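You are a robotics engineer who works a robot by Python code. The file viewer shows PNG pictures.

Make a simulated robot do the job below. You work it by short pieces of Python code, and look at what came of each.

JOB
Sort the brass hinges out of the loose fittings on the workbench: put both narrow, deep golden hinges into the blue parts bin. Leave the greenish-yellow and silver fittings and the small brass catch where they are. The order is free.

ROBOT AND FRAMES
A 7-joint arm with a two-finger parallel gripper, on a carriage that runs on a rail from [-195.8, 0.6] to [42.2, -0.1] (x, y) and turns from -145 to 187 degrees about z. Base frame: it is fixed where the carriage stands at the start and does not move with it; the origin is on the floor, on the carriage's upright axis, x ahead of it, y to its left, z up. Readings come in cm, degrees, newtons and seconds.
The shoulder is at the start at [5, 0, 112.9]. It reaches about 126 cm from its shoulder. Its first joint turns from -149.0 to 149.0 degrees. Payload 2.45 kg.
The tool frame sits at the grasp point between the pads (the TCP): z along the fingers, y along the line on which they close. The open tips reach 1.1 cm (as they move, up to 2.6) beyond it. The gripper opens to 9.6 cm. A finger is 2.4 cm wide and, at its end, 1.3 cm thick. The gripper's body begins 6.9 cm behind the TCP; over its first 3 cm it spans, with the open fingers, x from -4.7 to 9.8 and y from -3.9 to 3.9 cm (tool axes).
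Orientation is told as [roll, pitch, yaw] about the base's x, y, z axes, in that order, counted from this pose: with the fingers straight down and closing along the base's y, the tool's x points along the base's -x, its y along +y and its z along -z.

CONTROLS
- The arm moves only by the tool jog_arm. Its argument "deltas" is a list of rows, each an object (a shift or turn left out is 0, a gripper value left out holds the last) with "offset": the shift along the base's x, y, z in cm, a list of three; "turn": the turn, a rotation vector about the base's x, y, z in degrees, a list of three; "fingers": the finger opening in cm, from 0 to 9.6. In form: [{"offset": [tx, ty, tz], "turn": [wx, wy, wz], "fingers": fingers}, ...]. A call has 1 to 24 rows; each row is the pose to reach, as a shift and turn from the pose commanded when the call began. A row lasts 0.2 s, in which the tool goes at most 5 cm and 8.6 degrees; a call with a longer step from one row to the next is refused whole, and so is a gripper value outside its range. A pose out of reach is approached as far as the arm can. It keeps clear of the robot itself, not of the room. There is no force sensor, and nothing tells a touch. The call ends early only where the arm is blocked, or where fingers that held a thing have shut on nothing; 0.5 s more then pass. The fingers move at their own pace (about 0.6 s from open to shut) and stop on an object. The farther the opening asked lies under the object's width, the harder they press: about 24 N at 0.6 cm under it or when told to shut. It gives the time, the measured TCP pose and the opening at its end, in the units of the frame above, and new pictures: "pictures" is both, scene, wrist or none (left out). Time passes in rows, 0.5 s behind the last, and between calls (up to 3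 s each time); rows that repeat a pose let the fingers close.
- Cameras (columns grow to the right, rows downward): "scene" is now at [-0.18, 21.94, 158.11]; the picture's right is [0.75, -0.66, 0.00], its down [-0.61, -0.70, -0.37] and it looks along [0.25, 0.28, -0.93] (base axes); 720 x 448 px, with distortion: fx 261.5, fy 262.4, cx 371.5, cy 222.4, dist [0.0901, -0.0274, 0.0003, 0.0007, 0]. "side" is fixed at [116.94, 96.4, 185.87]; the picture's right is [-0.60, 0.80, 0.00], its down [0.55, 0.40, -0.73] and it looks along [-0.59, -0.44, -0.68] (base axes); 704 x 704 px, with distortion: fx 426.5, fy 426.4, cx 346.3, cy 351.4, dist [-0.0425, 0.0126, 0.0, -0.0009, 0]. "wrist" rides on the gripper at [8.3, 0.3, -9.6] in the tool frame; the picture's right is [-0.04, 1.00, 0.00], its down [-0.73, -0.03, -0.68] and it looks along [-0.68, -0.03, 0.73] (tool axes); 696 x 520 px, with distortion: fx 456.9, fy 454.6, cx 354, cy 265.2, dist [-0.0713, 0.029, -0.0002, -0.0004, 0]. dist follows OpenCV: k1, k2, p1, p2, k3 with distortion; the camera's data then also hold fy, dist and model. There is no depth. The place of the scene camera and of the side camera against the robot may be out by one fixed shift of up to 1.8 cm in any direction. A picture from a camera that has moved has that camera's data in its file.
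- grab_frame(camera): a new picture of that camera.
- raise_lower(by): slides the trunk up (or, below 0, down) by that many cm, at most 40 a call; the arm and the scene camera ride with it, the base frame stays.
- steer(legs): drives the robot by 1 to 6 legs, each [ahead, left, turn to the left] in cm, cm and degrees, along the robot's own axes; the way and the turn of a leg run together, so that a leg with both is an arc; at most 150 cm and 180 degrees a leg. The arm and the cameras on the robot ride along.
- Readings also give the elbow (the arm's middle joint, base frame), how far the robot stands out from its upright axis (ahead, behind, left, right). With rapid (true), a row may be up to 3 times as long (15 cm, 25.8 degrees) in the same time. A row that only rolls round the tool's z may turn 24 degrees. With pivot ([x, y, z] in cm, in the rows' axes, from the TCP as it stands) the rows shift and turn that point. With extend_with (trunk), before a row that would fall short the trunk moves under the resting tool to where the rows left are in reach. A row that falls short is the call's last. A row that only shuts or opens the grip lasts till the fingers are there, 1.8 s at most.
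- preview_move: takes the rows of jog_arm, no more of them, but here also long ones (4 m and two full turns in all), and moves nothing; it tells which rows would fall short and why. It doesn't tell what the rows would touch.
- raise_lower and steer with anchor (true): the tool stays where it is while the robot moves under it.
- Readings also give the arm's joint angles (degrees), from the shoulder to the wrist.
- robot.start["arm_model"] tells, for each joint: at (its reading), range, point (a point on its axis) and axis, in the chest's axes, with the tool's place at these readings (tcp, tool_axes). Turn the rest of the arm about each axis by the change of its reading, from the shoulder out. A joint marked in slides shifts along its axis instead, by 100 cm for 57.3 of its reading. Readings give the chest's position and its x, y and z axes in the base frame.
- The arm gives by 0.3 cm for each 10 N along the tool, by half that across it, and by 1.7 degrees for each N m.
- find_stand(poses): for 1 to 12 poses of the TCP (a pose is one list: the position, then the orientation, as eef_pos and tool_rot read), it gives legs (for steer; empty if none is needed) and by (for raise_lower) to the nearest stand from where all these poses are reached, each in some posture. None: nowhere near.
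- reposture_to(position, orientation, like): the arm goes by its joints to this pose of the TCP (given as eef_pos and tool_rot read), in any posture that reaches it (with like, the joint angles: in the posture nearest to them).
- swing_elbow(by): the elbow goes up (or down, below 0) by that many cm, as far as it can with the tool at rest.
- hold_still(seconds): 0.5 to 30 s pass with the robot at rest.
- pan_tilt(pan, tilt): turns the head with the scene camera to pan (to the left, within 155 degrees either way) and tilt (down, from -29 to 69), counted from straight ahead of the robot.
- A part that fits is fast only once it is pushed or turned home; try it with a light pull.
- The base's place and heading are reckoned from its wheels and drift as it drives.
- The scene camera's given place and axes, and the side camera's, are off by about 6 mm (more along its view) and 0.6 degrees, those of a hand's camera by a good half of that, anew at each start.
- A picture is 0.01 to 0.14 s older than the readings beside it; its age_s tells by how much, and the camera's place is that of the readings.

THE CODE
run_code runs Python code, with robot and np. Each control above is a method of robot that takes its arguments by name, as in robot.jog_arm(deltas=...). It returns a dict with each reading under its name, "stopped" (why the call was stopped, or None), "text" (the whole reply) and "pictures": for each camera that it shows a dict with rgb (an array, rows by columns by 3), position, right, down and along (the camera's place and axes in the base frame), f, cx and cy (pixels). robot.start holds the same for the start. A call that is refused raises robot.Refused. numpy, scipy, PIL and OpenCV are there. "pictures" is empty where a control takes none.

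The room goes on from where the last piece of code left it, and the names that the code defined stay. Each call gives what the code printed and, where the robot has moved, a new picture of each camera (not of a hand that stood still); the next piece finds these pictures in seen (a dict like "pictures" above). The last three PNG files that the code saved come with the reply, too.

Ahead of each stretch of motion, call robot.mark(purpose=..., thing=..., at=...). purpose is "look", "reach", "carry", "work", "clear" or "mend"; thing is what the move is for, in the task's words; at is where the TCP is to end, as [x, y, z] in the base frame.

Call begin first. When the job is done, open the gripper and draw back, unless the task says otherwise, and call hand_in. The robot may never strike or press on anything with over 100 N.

Request:
begin()

```text
The code runs in /workdir/runs/start0.
time: 0.0
eef_pos: [93.81, -2.83, 112.57]
tool_rot: [0.1, 0.0, 0.1]
width: 9.59
joint angles: [1.9, 103.5, 13.0, 13.0, 0.0, -103.5, -1.9]
elbow: [84.08, -2.5, 131.58]
trunk travel left (down, up): [-63.4, 7.6]
robot x, y, heading: [0.01, 0.08, -0.2]
stands out: [98.4, 216.9, 32.0, 21.9]
chest position: [0.08, -0.04, 112.94]
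chest axes: [[1.0, 0.0, 0.0], [0.0, 1.0, 0.0], [0.0, 0.0, 1.0]]
head pan, tilt: [48.8, 68.1]
at 0 s; pictures: scene, wrist, side
```

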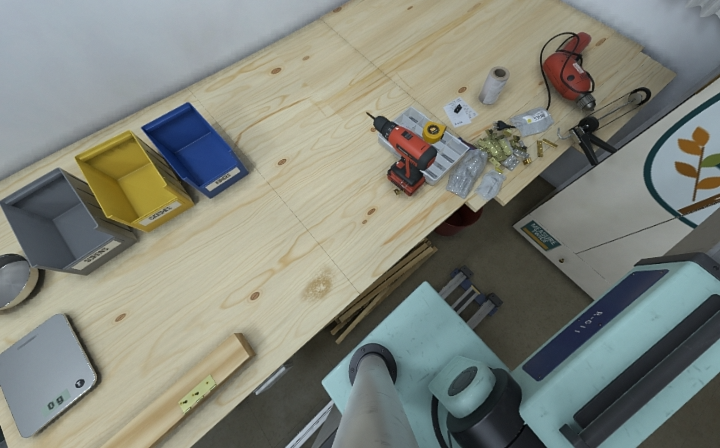

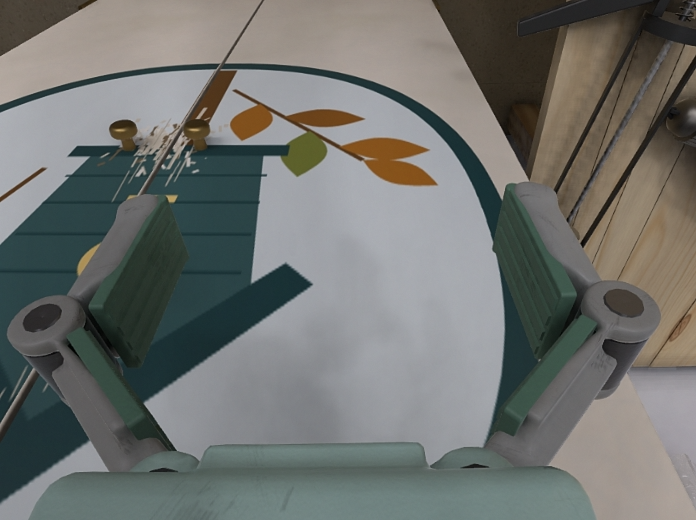

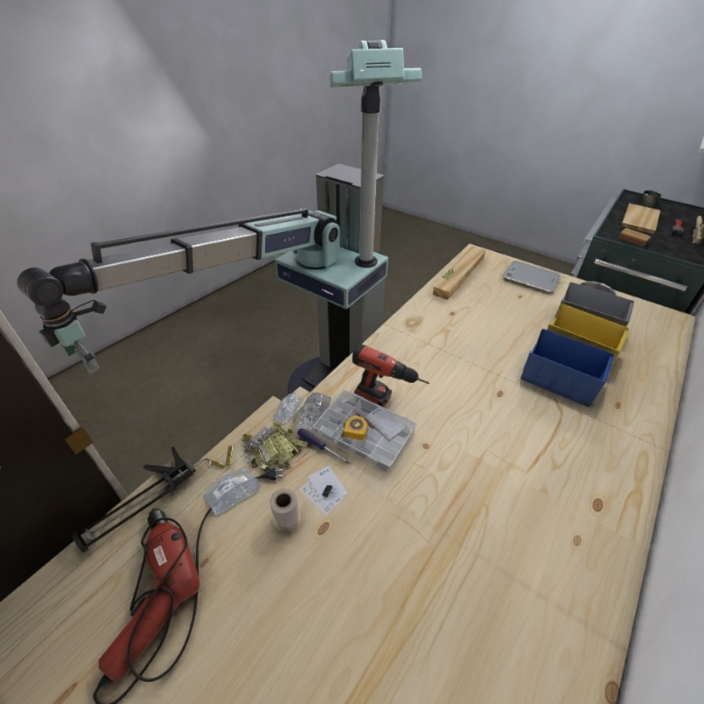

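```python
import cv2, json
from PIL import Image
s=robot.start
print(s.keys())
for k,v in s.items():
    if k not in ('pictures',): print(k, v)
P=s['pictures']
for c,p in P.items():
    print(c,{k:v for k,v in p.items() if k!='rgb'})
def crop(p,x0,y0,x1,y1,k,name):
    im=p['rgb'][y0:y1,x0:x1]
    im=cv2.resize(im,None,fx=k,fy=k,interpolation=cv2.INTER_CUBIC)
    Image.fromarray(im).save(name)
crop(P['scene'],440,90,620,220,6,'a.png')
crop(P['side'],160,380,340,520,6,'b.png')
```

```text
dict_keys(['stopped', 'text', 'time', 'eef_pos', 'tool_rot', 'width', 'joint angles', 'elbow', 'trunk travel left (down, up)', 'robot x, y, heading', 'stands out', 'chest position', 'chest axes', 'head pan, tilt', 'pictures', 'arm_model'])
stopped None
text time: 0.0
eef_pos: [93.81, -2.83, 112.57]
tool_rot: [0.1, 0.0, 0.1]
width: 9.59
joint angles: [1.9, 103.5, 13.0, 13.0, 0.0, -103.5, -1.9]
elbow: [84.08, -2.5, 131.58]
trunk travel left (down, up): [-63.4, 7.6]
robot x, y, heading: [0.01, 0.08, -0.2]
stands out: [98.4, 216.9, 32.0, 21.9]
chest position: [0.08, -0.04, 112.94]
chest axes: [[1.0, 0.0, 0.0], [0.0, 1.0, 0.0], [0.0, 0.0, 1.0]]
head pan, tilt: [48.8, 68.1]
time 0.0
eef_pos [93.81, -2.83, 112.57]
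tool_rot [0.1, 0.0, 0.1]
width 9.59
joint angles [1.9, 103.5, 13.0, 13.0, 0.0, -103.5, -1.9]
elbow [84.08, -2.5, 131.58]
trunk travel left (down, up) [-63.4, 7.6]
robot x, y, heading [0.01, 0.08, -0.2]
stands out [98.4, 216.9, 32.0, 21.9]
chest position [0.08, -0.04, 112.94]
chest axes [[1.0, 0.0, 0.0], [0.0, 1.0, 0.0], [0.0, 0.0, 1.0]]
head pan, tilt [48.8, 68.1]
arm_model {'at': [1.89, 103.46, 12.98, 12.98, -0.01, -103.46, -1.88], 'range': [[-147.0, 147.0], [38.0, 138.0], [0.0, 17.0], [0.0, 17.0], [-164.0, 164.0], [-115.0, 115.0], [-172.0, 172.0]], 'point': [[5.0, 0.0, -13.0], [5.0, 0.0, 0.0], [60.06, -1.81, 13.19], [84.02, -2.6, 18.93], [84.02, -2.6, 18.93], [93.74, -2.92, 21.26], [93.74, -2.92, 14.76]], 'axis': [[0.0, 0.0, -1.0], [-0.0329, -0.9995, 0.0], [0.972, -0.032, 0.2328], [0.972, -0.032, 0.2328], [0.972, -0.032, 0.2328], [-0.0329, -0.9995, 0.0001], [0.0, -0.0001, -1.0]], 'slides': [False, False, True, True, False, False, False], 'tcp': [93.74, -2.92, -0.4], 'tool_axes': [[-1.0, 0.0001, 0.0], [0.0001, 1.0, -0.0001], [0.0, -0.0001, -1.0]]}
scene {'position': array([ -0.18,  21.94, 158.11]), 'right': array([ 0.7527, -0.6584,  0.    ]), 'down': array([-0.6109, -0.6984, -0.3728]), 'along': array([ 0.2455,  0.2806, -0.9279]), 'f': 261.5, 'cx': 371.5, 'cy': 222.4, 'fy': 262.4, 'dist': array([ 0.0901, -0.0274,  0.0003,  0.0007,  0.    ]), 'model': 'radial', 'age_s': 0.121}
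wrist {'position': array([ 85.45,  -2.54, 122.2 ]), 'right': array([ 0.041 ,  0.9992, -0.    ]), 'down': array([ 0.7339, -0.0301,  0.6785]), 'along': array([ 0.678 , -0.0278, -0.7345]), 'f': 456.9, 'cx': 354.0, 'cy': 265.2, 'fy': 454.6, 'dist': array([-0.0713,  0.029 , -0.0002, -0.0004,  0.    ]), 'model': 'radial', 'age_s': 0.126}
side {'position': array([116.94,  96.4 , 185.87]), 'right': array([-0.5952,  0.8036,  0.    ]), 'down': array([ 0.5453,  0.4039, -0.7345]), 'along': array([-0.5902, -0.4371, -0.6786]), 'f': 426.5, 'cx': 346.3, 'cy': 351.4, 'fy': 426.4, 'dist': array([-0.0425,  0.0126,  0.    , -0.0009,  0.    ]), 'model': 'radial', 'age_s': 0.13}
at 0 s; pictures: a.png, b.png
```

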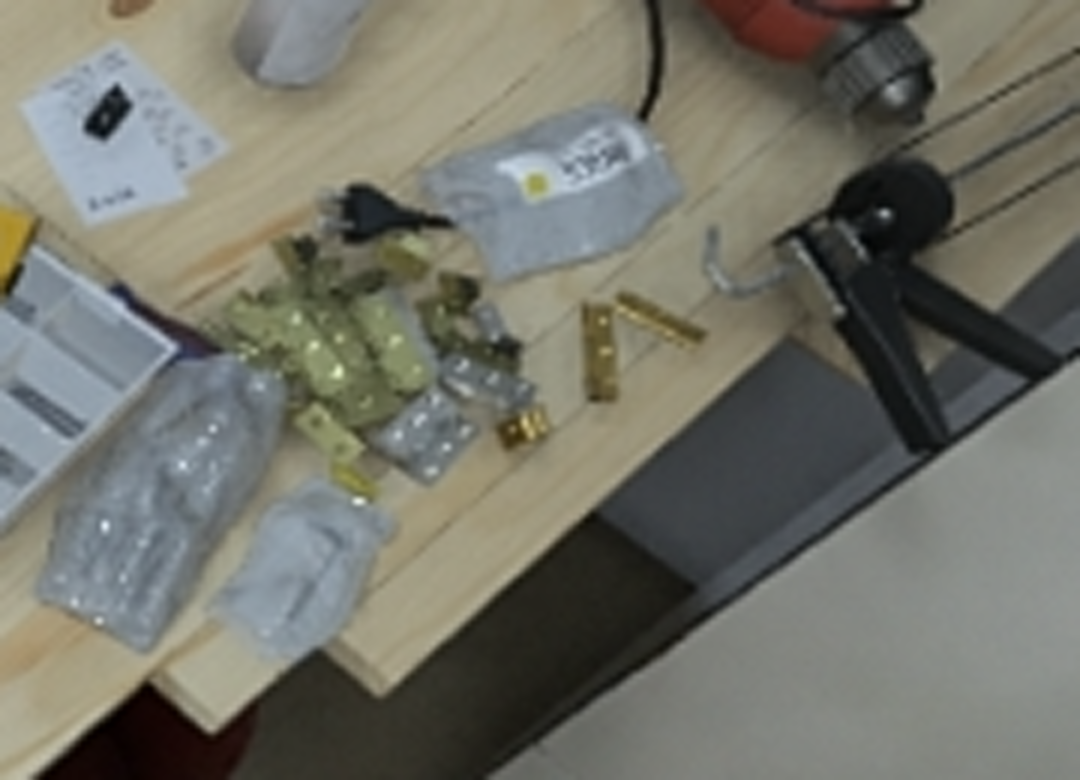

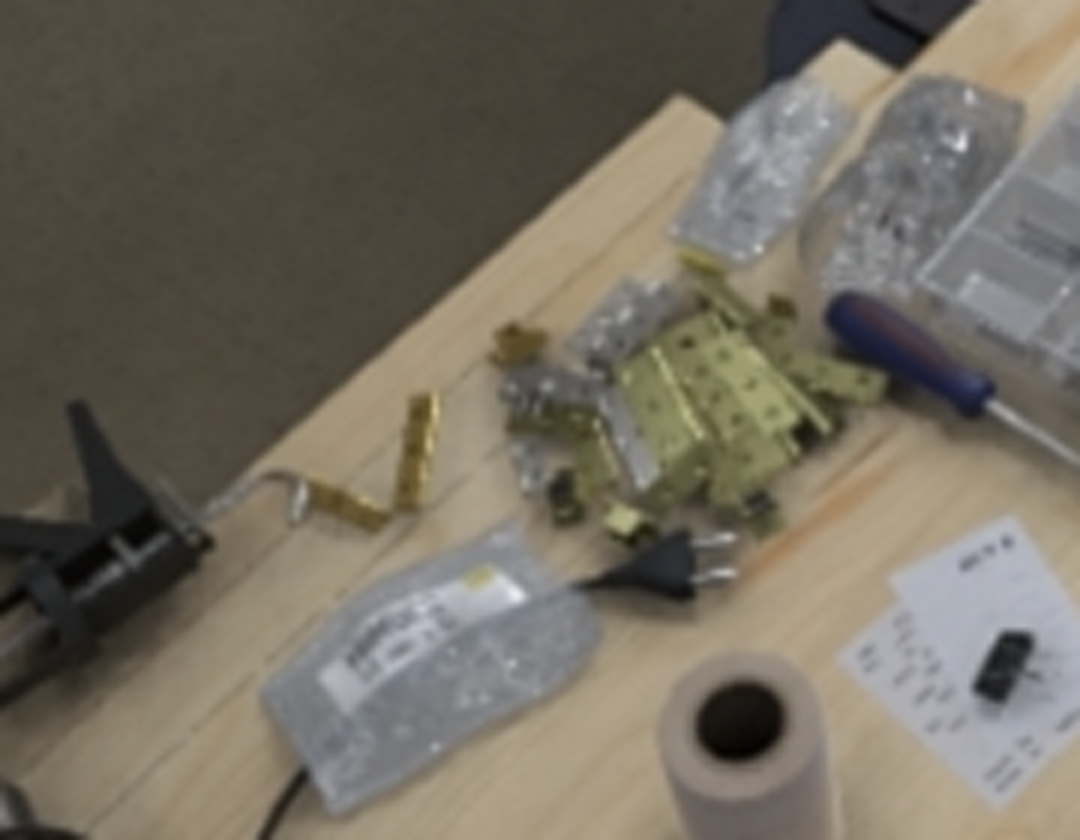

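```python
def Kof(p): return np.array([[p['f'],0,p['cx']],[0,p.get('fy',p['f']),p['cy']],[0,0,1.]])
def Rof(p): return np.array([p['right'],p['down'],p['along']],float)
def ray(p,u,v):
    n=cv2.undistortPointsIter(np.array([[[u,v]]],float),Kof(p),np.array(p['dist'],float),None,None,(cv2.TERM_CRITERIA_COUNT|cv2.TERM_CRITERIA_EPS,100,1e-9))[0,0]
    d=Rof(p).T@np.array([n[0],n[1],1.]); return np.array(p['position'],float),d/np.linalg.norm(d)
def onz(p,u,v,z):
    o,d=ray(p,u,v); return o+d*(z-o[2])/d[2]
def proj(p,X):
    X=np.atleast_2d(np.array(X,float)); Xc=(X-p['position'])@Rof(p).T
    return cv2.projectPoints(Xc,np.zeros(3),np.zeros(3),Kof(p),np.array(p['dist'],float))[0][:,0]
def tri(*obs):
    A=np.zeros((3,3));b=np.zeros(3);rs=[]
    for p,u,v in obs:
        o,d=ray(p,u,v);M=np.eye(3)-np.outer(d,d);A+=M;b+=M@o;rs.append((o,M))
    X=np.linalg.solve(A,b); return X,[round(float(np.linalg.norm(M@(X-o))),2) for o,M in rs]
def c2(x0,y0,k): return lambda u,v:(x0+(u+.5)/k-.5,y0+(v+.5)/k-.5)
sc=c2(440,90,6); sd=c2(160,380,6)
S,D=P['scene'],P['side']
np.set_printoptions(precision=2,suppress=True)
for n,a,b in [('A1',(598,305),(410,510)),('A2',(602,400),(425,397)),('B1',(620,297),(385,525)),('B2',(703,338),(305,485)),('catch',(523,428),(518,345)),('corner',(383,675),(680,95)),('corner2',(215,712),(840,40)),('black',(108,112),(1003,665)),('yel',(537,185),(480,578)),('hooktip',(714,230),(297,520)),('hookbend',(725,290),(295,478))]:
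    print(n,*tri((S,*sc(*a)),(D,*sd(*b))))
crop(S,120,80,280,220,6,'a.png')
crop(D,500,300,650,420,6,'b.png')
```

```text
A1 [83.75 30.04 81.43] [0.25, 0.25]
A2 [78.88 25.85 81.25] [0.13, 0.13]
B1 [85.03 29.63 81.43] [0.33, 0.33]
B2 [85.86 24.9  81.48] [0.38, 0.38]
catch [74.07 27.48 81.49] [0.06, 0.06]
corner [56.9  22.46 80.96] [0.26, 0.26]
corner2 [48.65 26.8  80.99] [0.27, 0.27]
black [73.56 57.95 82.23] [0.09, 0.09]
yel [85.13 37.07 84.23] [0.16, 0.16]
hooktip [88.35 28.61 85.08] [0.27, 0.27]
hookbend [86.62 25.93 83.94] [0.37, 0.37]
at 0 s; pictures: a.png, b.png
```

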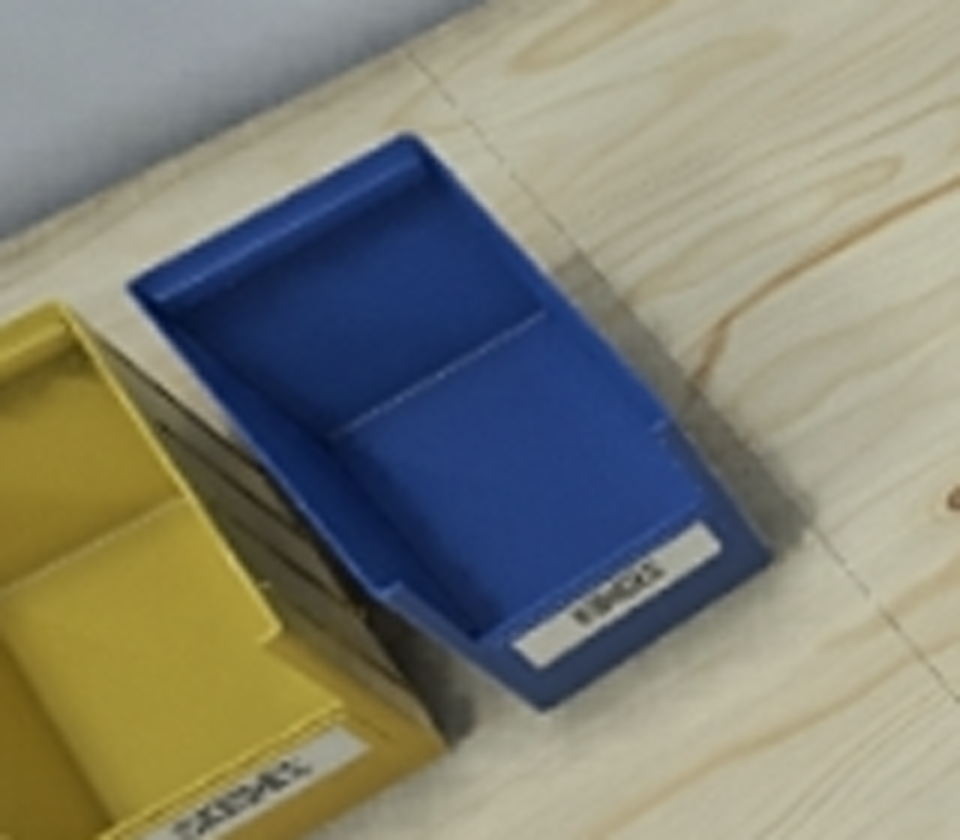

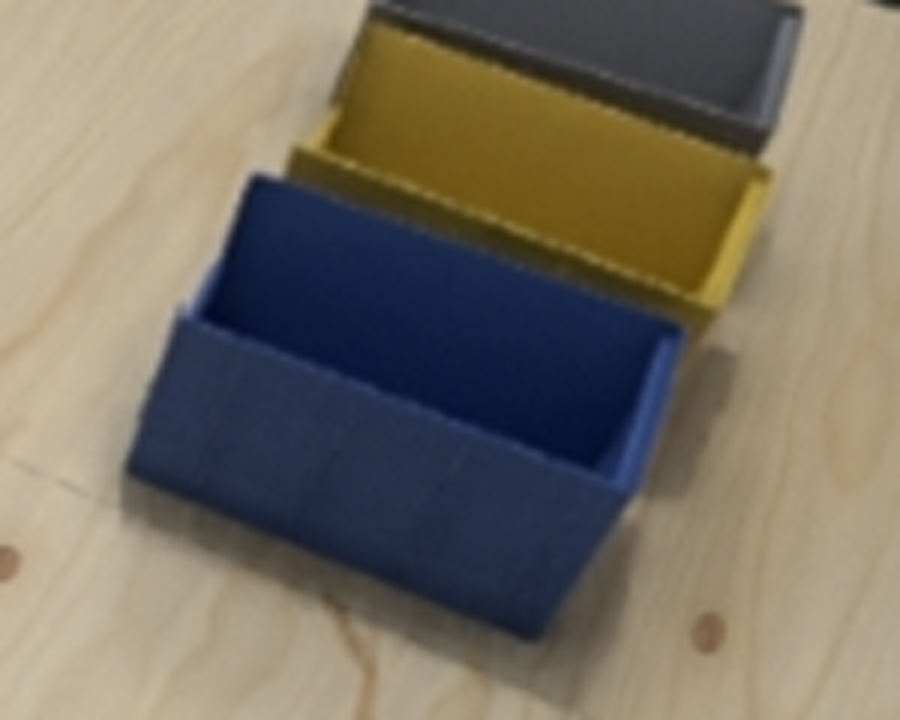

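```python
sc=c2(120,80,6); sd=c2(500,300,6)
for n,a,b in [('back right top',(410,133),(628,492)),('back left top',(130,287),(685,325)),('front right top',(672,425),(180,317)),('front left top',(378,595),(255,175)),('front right bottom',(772,560),(128,470)),]:
    print(n,*tri((S,*sc(*a)),(D,*sd(*b))))
for n,a in [('floor back right',(545,313)),('floor back left',(335,437)),('front left bottom',(545,712)),('frb',(772,560))]:
    print(n,onz(S,*sc(*a),81.2))
print('back right bottom',onz(D,*sd(540,640),81))
for n,a,b in [('knot',(282,161.5),(499.5,394)),('knot2',(276,71),(597.5,505)),('knot3',(255,296),(449,318)),('stain',(319,286),(413,322)),('drill bit',(366,112.5),(429,382)),('drill back',(428,158),(360,354)),('roll',(500.5,72.5),(283.5,499.5)),('caulk handle',(594,164),(172,447))]:
    print(n,*tri((S,*a),(D,*b)))
def ortho(p,x0,x1,y0,y1,z,k,name=None,grid=5):
    xs=np.arange(x0,x1,1/k); ys=np.arange(y1,y0,-1/k)
    X,Y=np.meshgrid(xs,ys); pts=np.stack([X.ravel(),Y.ravel(),np.full(X.size,z)],1)
    uv=proj(p,pts).reshape(X.shape+(2,)).astype(np.float32)
    im=cv2.remap(p['rgb'],uv[...,0],uv[...,1],cv2.INTER_CUBIC).copy()
    if grid:
        for x in np.arange(np.ceil(x0/grid)*grid,x1,grid):
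            for y in np.arange(np.ceil(y0/grid)*grid,y1,grid):
                cv2.drawMarker(im,(int((x-x0)*k),int((y1-y)*k)),(255,0,0),cv2.MARKER_CROSS,6,1)
            cv2.putText(im,'%g'%x,(int((x-x0)*k),12),0,.4,(255,0,0),1)
        for y in np.arange(np.ceil(y0/grid)*grid,y1,grid): cv2.putText(im,'%g'%y,(0,int((y1-y)*k)),0,.4,(255,0,0),1)
    if name: Image.fromarray(im).save(name)
    return im
ortho(S,65,105,12,45,81.3,24,'a.png');ortho(D,65,105,12,45,81.3,24,'b.png');ortho(S,-40,130,-10,110,81,6,'c.png',10);
```

```text
back right top [  0.85 107.57  93.94] [0.63, 0.63]
back left top [-13.82 107.11  94.02] [0.45, 0.45]
front right top [ 1.33 84.71 93.44] [0.44, 0.44]
front left top [-13.15  84.29  93.7 ] [0.68, 0.68]
front right bottom [ 1.   85.13 81.53] [0.44, 0.44]
floor back right [ -0.06 108.66  81.2 ]
floor back left [-13.11 108.19  81.2 ]
front left bottom [-13.14  85.37  81.2 ]
frb [ 0.76 85.89 81.2 ]
back right bottom [ -0.01 107.37  81.  ]
knot [12.03 81.97 81.18] [0.48, 0.48]
knot2 [ 34.14 118.05  81.23] [0.31, 0.31]
knot3 [-18.57  49.74  78.74] [1.37, 1.37]
stain [-3.82 40.06 81.02] [0.42, 0.42]
drill bit [37.07 66.53 98.5 ] [0.3, 0.3]
drill back [39.38 44.04 98.42] [0.03, 0.03]
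roll [85.67 54.43 91.77] [0.23, 0.23]
caulk handle [89.36 12.41 80.94] [0.07, 0.07]
at 0 s; pictures: a.png, b.png, c.png
```

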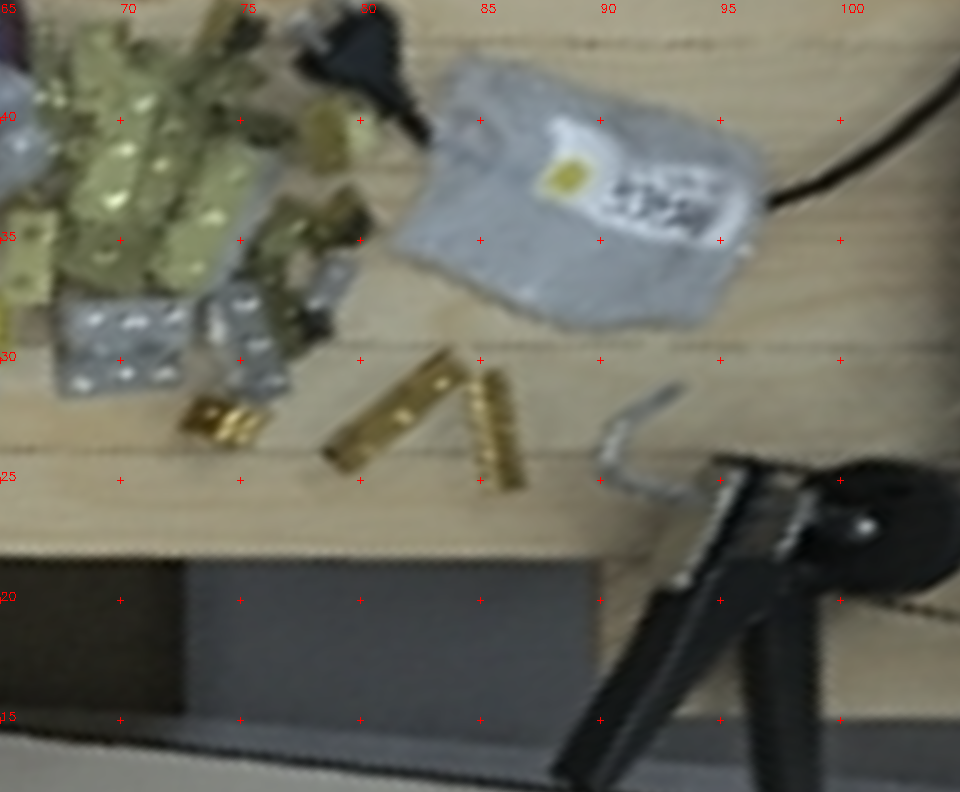

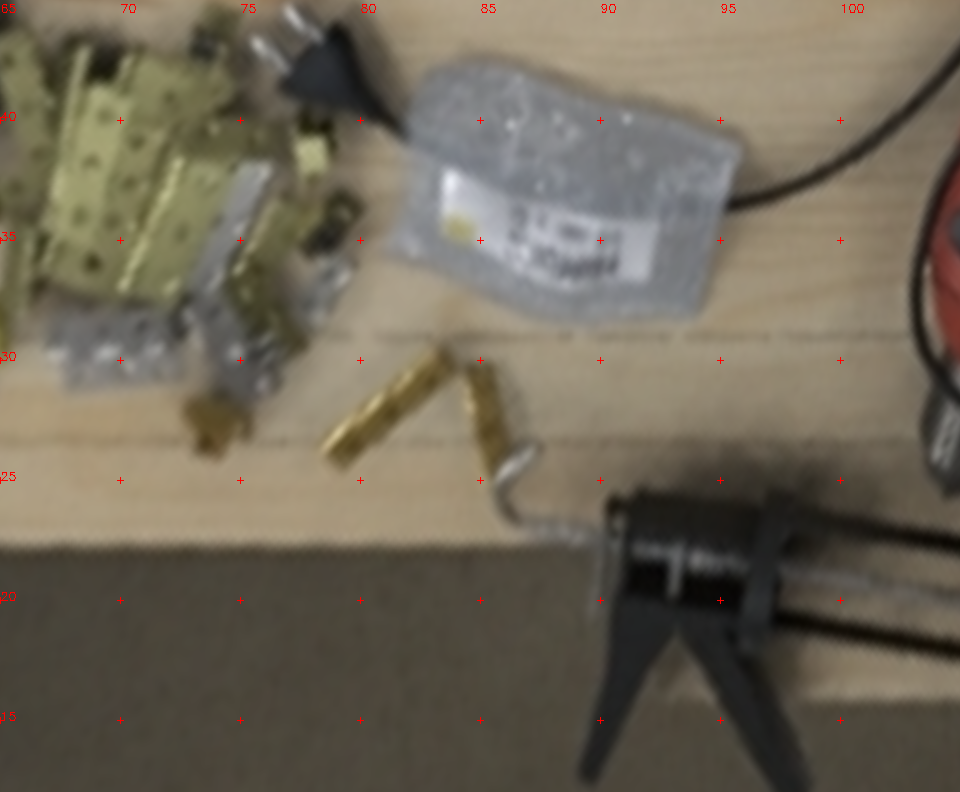

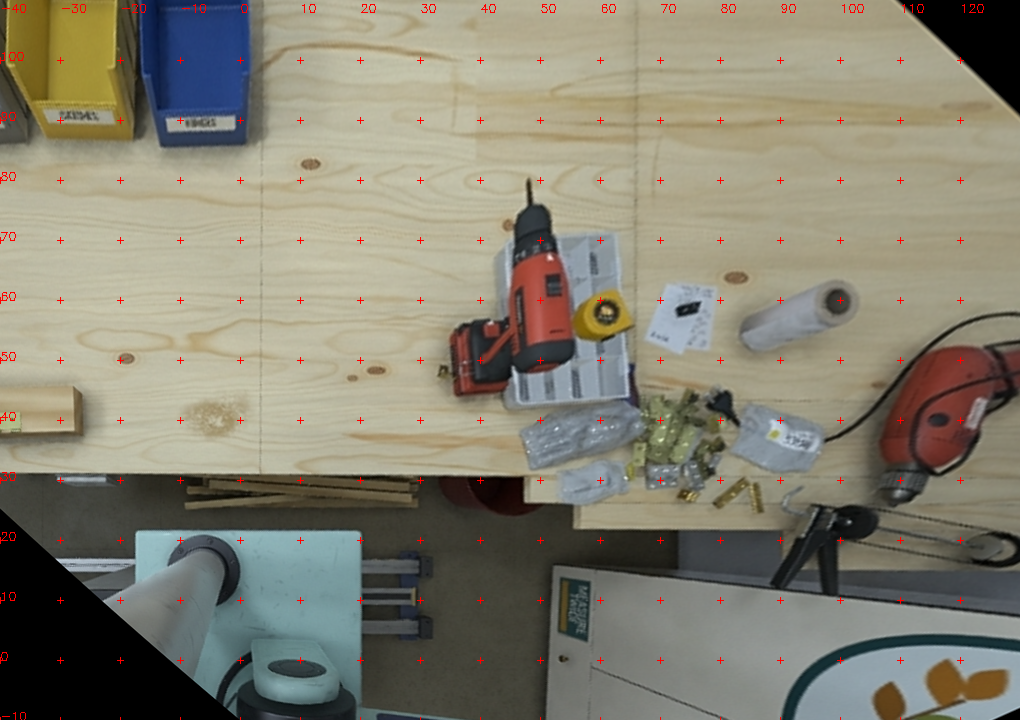

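```python
W=P['wrist']
print('cab floor corner',onz(S,514,226,0), onz(S,592,298,0))
print('knob', tri((S,561,260),(W,197,128)))
for z in (60,80,100,120,140): print(z,onz(S,719,79,z),onz(D,0,312,z),onz(D,125,492,z))
print('green leaf',tri((S,710,160),(W,305,153)),'leaf',tri((S,686,169),(W,325,118)),tri((S,700,135),(W,400,172)))
for poses in ([[81.3,28,83.7,0,0,41]],[[-6,96,86,0,0,90]],[[81.3,28,83.7,0,0,41],[-6,96,86,0,0,90],[-6,96,108,0,0,90],[85,28,83.7,0,0,100]]):
    print(robot.find_stand(poses=poses)['text'])
e=np.array(s['eef_pos'])
def prev(wps):
    rows=[{'offset':list(map(float,np.array(w[:3])-e)),'turn':[0,0,w[3]]} for w in wps]
    print(robot.preview_move(deltas=rows)['text'])
prev([[81,28,95,41],[81,28,83.7,41],[75,35,108,45],[40,75,110,70],[-6,96,108,90],[-6,96,86,90]])
crop(S,370,150,440,210,14,'a.png')
crop(D,0,150,420,420,3,'b.png')
```

```text
cab floor corner [107.91   8.56   0.  ] [104.42 -45.31   0.  ]
knob (array([151.99, -49.86, -42.09]), [16.91, 16.91])
60 [197.32  -1.6   60.  ] [  86.37 -139.54   60.  ] [104.    -2.28  60.  ]
80 [157.06   3.2   80.  ] [  91.23 -102.05   80.  ] [106.06  13.4   80.  ]
100 [116.8    7.99 100.  ] [ 96.09 -64.56 100.  ] [108.11  29.08 100.  ]
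120 [ 76.54  12.79 120.  ] [100.94 -27.07 120.  ] [110.17  44.76 120.  ]
140 [ 36.28  17.59 140.  ] [105.8   10.42 140.  ] [112.22  60.44 140.  ]
green leaf (array([102.83,  -6.85,  90.38]), [0.21, 0.21]) leaf (array([102.32,  -5.68,  85.23]), [0.02, 0.02]) (array([102.54,   0.33,  94.42]), [0.39, 0.39])
legs: []
by: 0.0
legs: []
by: 0.0
legs: []
by: 0.0
every row is in reach
at 0 s; pictures: scene, wrist, side, a.png, b.png
```

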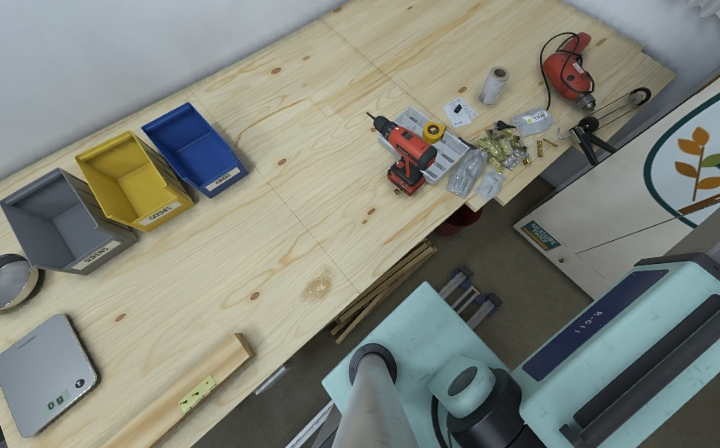

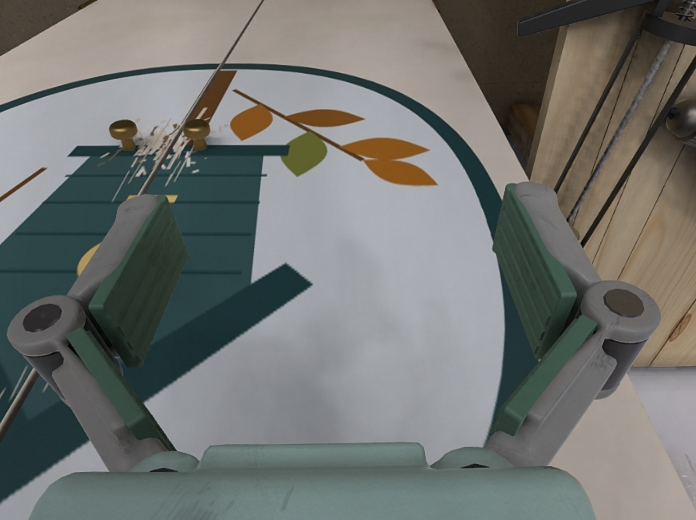

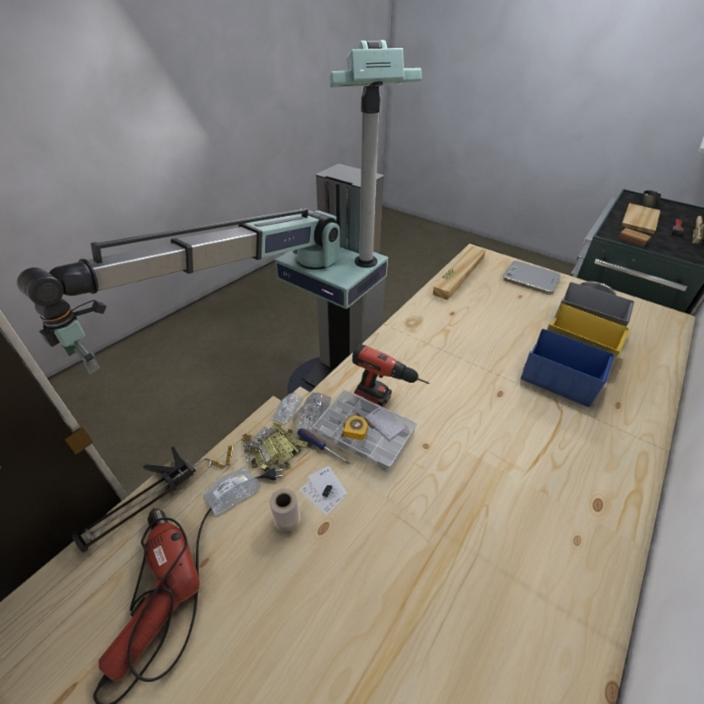

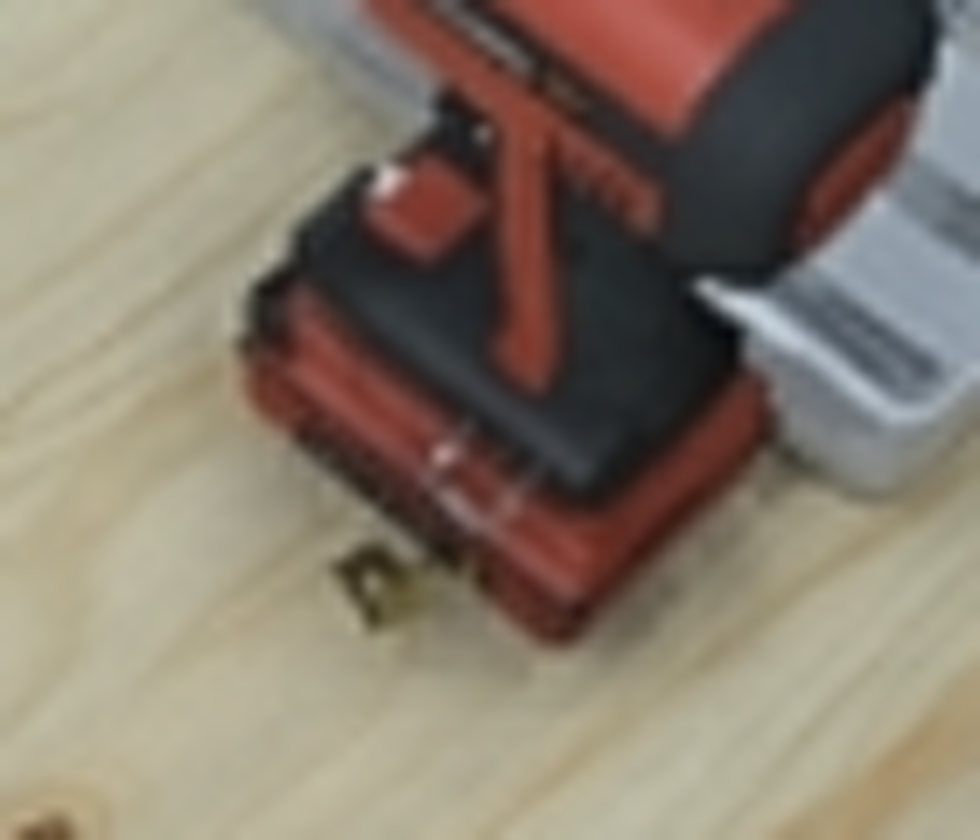

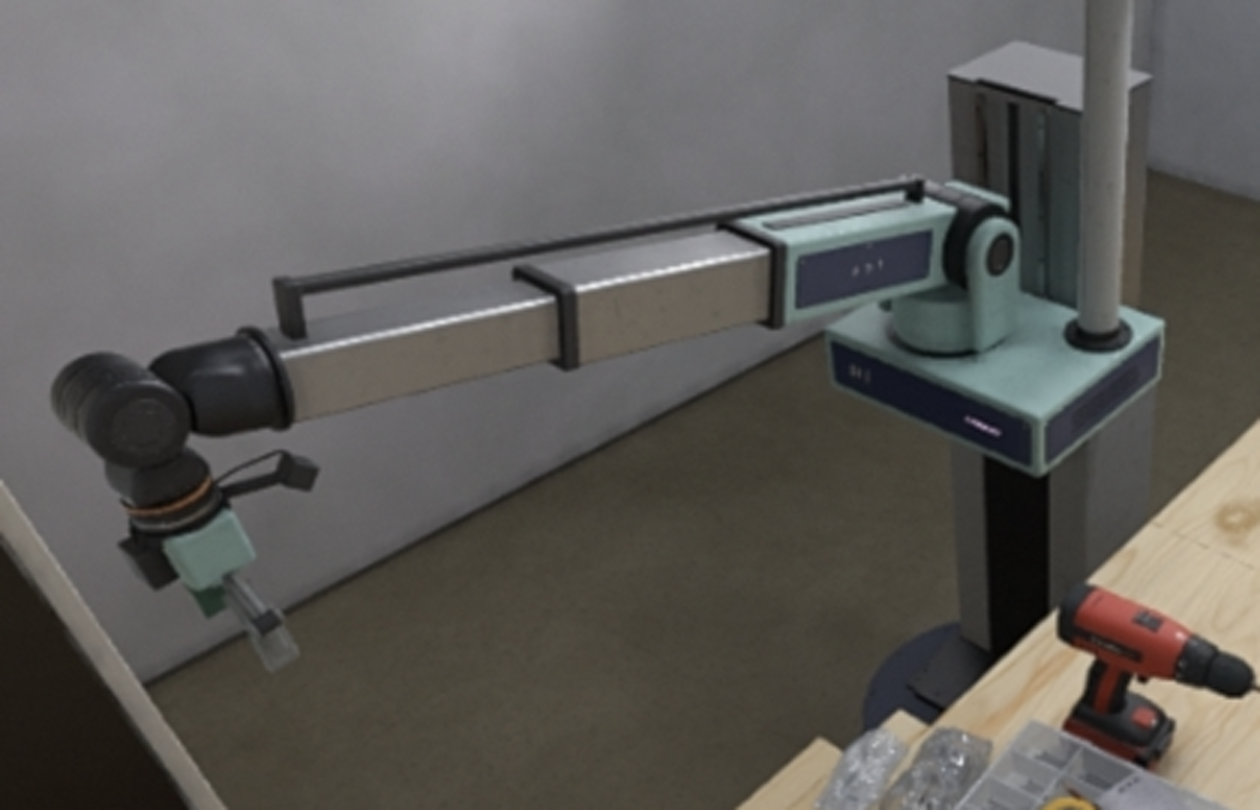

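```python
from scipy.spatial.transform import Rotation as Rot, Slerp
from scipy.interpolate import PchipInterpolator
R0=np.diag([-1.,1,-1])
def RPY(r,p,y): return Rot.from_euler('xyz',[r,p,y],degrees=True)
cmd={'p':np.array(s['eef_pos'],float),'R':RPY(*s['tool_rot']),'f':9.6}
def plan(wps,vmax=4.0,wmax=7.0,nmin=2):
    ps=[cmd['p']]+[np.array(w[0],float) for w in wps]
    Rs=[cmd['R']]; fs=[cmd['f']]
    for w in wps:
        Rs.append(w[1] if w[1] is not None else Rs[-1]); fs.append(w[2] if len(w)>2 and w[2] is not None else fs[-1])
    d=[max(np.linalg.norm(ps[i+1]-ps[i])/vmax,np.degrees((Rs[i+1]*Rs[i].inv()).magnitude())/wmax,1e-3) for i in range(len(wps))]
    t=np.r_[0,np.cumsum(d)]
    fp=PchipInterpolator(t,np.array(ps)); sl=Slerp(t,Rot.concatenate(Rs))
    n=max(nmin,int(np.ceil(t[-1]))+2)
    while True:
        v=np.ones(n)
        if n>=4: v[[0,-1]]=.35; v[[1,-2]]=.75
        u=np.minimum(np.cumsum(v)/v.sum()*t[-1],t[-1])
        pp=fp(u); RR=sl(u)
        st=np.linalg.norm(np.diff(np.vstack([ps[0],pp]),axis=0),axis=1)
        if st.max()<=min(4.95,vmax*1.25): break
        n+=1
    rows=[]
    for i in range(n):
        r={'offset':[float(x) for x in pp[i]-cmd['p']],'turn':[float(x) for x in (RR[i]*cmd['R'].inv()).as_rotvec(degrees=True)]}
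        k=min(np.searchsorted(t,u[i]),len(fs)-1)
        if fs[k]!=cmd['f'] or any(f!=cmd['f'] for f in fs[:k]): r['fingers']=float(fs[k])
        rows.append(r)
    return rows,(ps[-1],Rs[-1],fs[-1])
log=[]
def go(wps,pictures='none',**kw):
    rows,end=plan(wps,**kw)
    assert len(rows)<=24,len(rows)
    r=robot.jog_arm(deltas=rows,pictures=pictures)
    cmd['p'],cmd['R'],cmd['f']=end
    log.append(r)
    print(len(rows),'rows; stopped:',r['stopped'],'| pos',r['eef_pos'],'rot',r['tool_rot'],'w',r['width'],'| cmd',cmd['p'],'| joints',r['joint angles'],'chest',r['chest position'])
    return r
robot.mark(purpose='reach',thing='first brass hinge',at=[81.3,28,83.6])
r=go([((81,20,98),RPY(0,0,33),7.0)])
W1=robot.grab_frame(camera='wrist')['pictures']['wrist']
print(r['text'])
```

```text
10 rows; stopped: None | pos [81.06, 19.88, 97.91] rot [-0.3, -0.2, 33.0] w 7.01 | cmd [81. 20. 98.] | joints [-14.7, 94.9, 9.4, 9.4, -0.3, -94.6, -18.2] chest [0.07, -0.04, 112.94]
time: 2.5
eef_pos: [81.06, 19.88, 97.91]
tool_rot: [-0.3, -0.2, 33.0]
width: 7.01
joint angles: [-14.7, 94.9, 9.4, 9.4, -0.3, -94.6, -18.2]
elbow: [71.1, 17.67, 118.61]
joints allow a turn about the tool's z of: [190.0, -150.0]
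trunk travel left (down, up): [-63.4, 7.6]
robot x, y, heading: [0.01, 0.08, -0.2]
stands out: [85.7, 216.9, 32.0, 21.8]
chest position: [0.07, -0.04, 112.94]
chest axes: [[1.0, 0.0, 0.0], [0.0, 1.0, 0.0], [0.0, 0.0, 1.0]]
head pan, tilt: [48.8, 68.1]
at 2 s; pictures: scene, wrist, side
```

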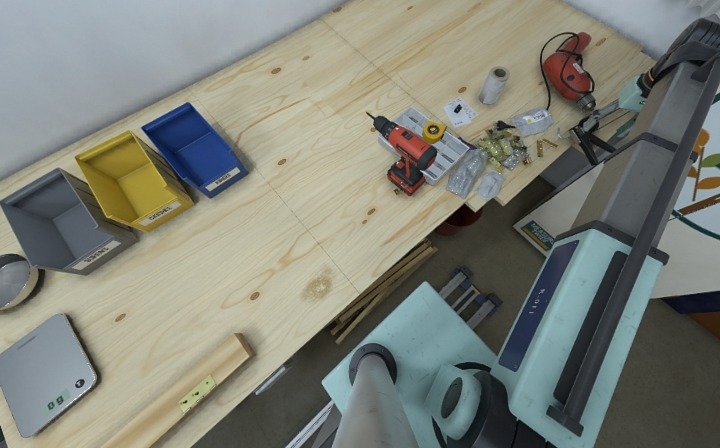

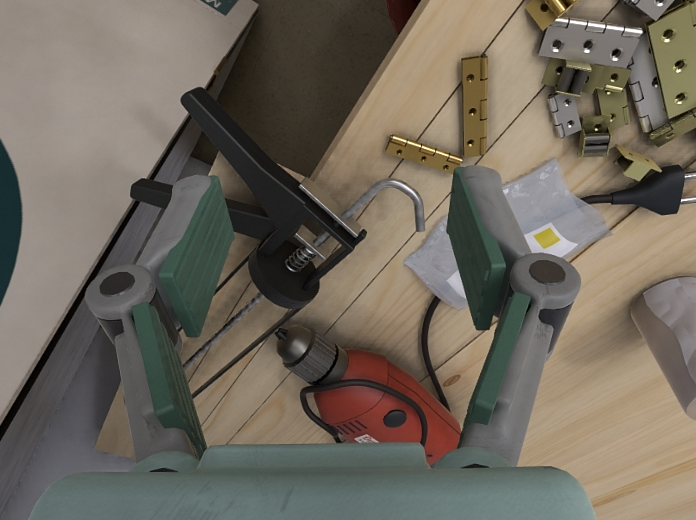

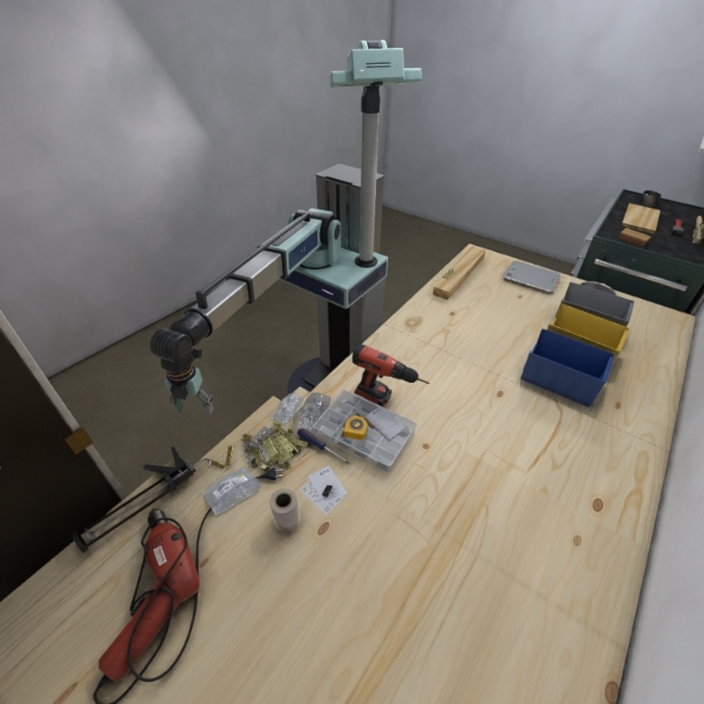

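```python
def avg(cam,n=4):
    ps=[robot.grab_frame(camera=cam)['pictures'][cam] for _ in range(n)]
    p=dict(ps[-1]); p['rgb']=np.mean([q['rgb'].astype(float) for q in ps],0).round().astype(np.uint8); return p
crop(W1,360,40,520,240,5,'a.png')
ortho(W1,72,96,18,36,81.3,44,'b.png',2);
crop(W1,500,0,696,200,5,'c.png')
print({k:v for k,v in W1.items() if k!='rgb'})
```

```text
{'position': array([ 73.71,  15.67, 107.58]), 'right': array([-0.51,  0.86, -0.01]), 'down': array([0.63, 0.37, 0.68]), 'along': array([ 0.59,  0.34, -0.73]), 'f': 456.9, 'cx': 354.0, 'cy': 265.2, 'fy': 454.6, 'dist': array([-0.07,  0.03, -0.  , -0.  ,  0.  ]), 'model': 'radial', 'age_s': 0.133}
at 2 s; pictures: a.png, b.png, c.png
```

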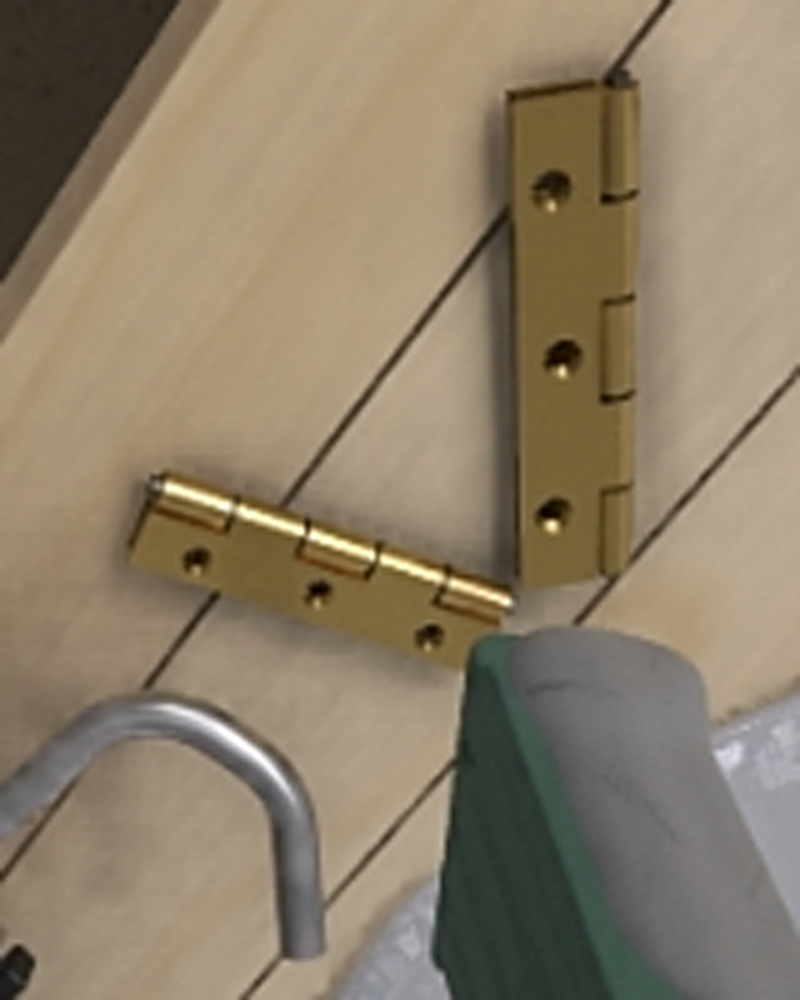

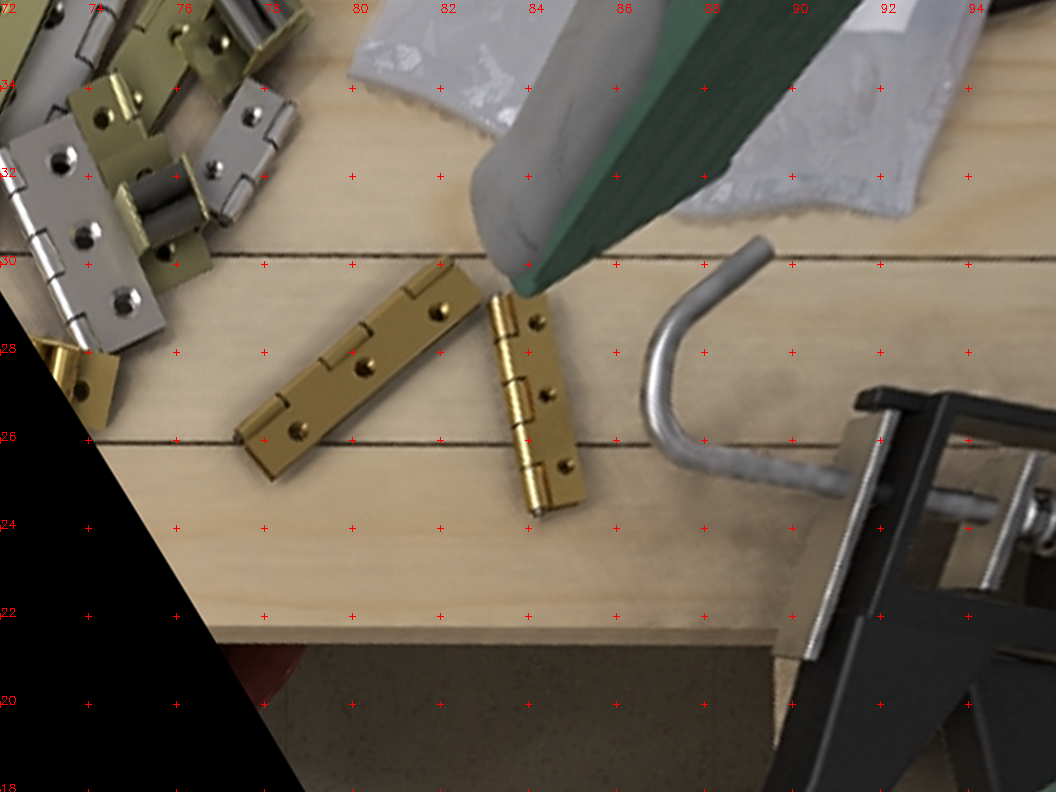

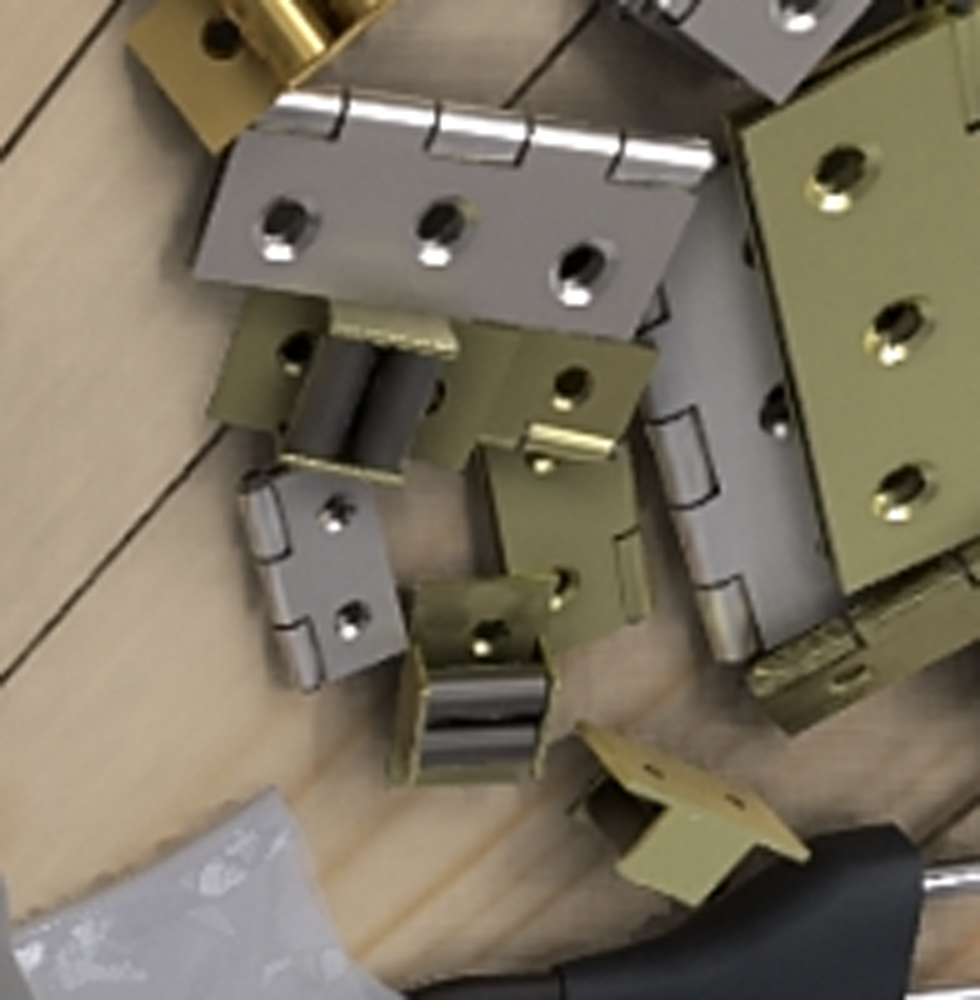

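```python
robot.mark(purpose='reach',thing='first brass hinge',at=[80.1,27.6,83.6])
r=go([((79.9,27.3,88.5),RPY(0,0,40),3.4)],vmax=3.5)
W2=robot.grab_frame(camera='wrist')['pictures']['wrist']
crop(W2,150,20,500,320,3,'a.png')
ortho(W2,72,96,18,36,81.3,44,'b.png',2);
print(W2['position'])
```

```text
6 rows; stopped: None | pos [79.95, 27.25, 88.53] rot [-0.2, 0.0, 40.0] w 3.39 | cmd [79.9 27.3 88.5] | joints [-20.0, 88.1, 9.7, 9.7, -0.2, -88.1, -20.0] chest [0.08, -0.04, 112.94]
[73.3  22.2  98.17]
at 4 s; pictures: scene, wrist, side, a.png, b.png
```

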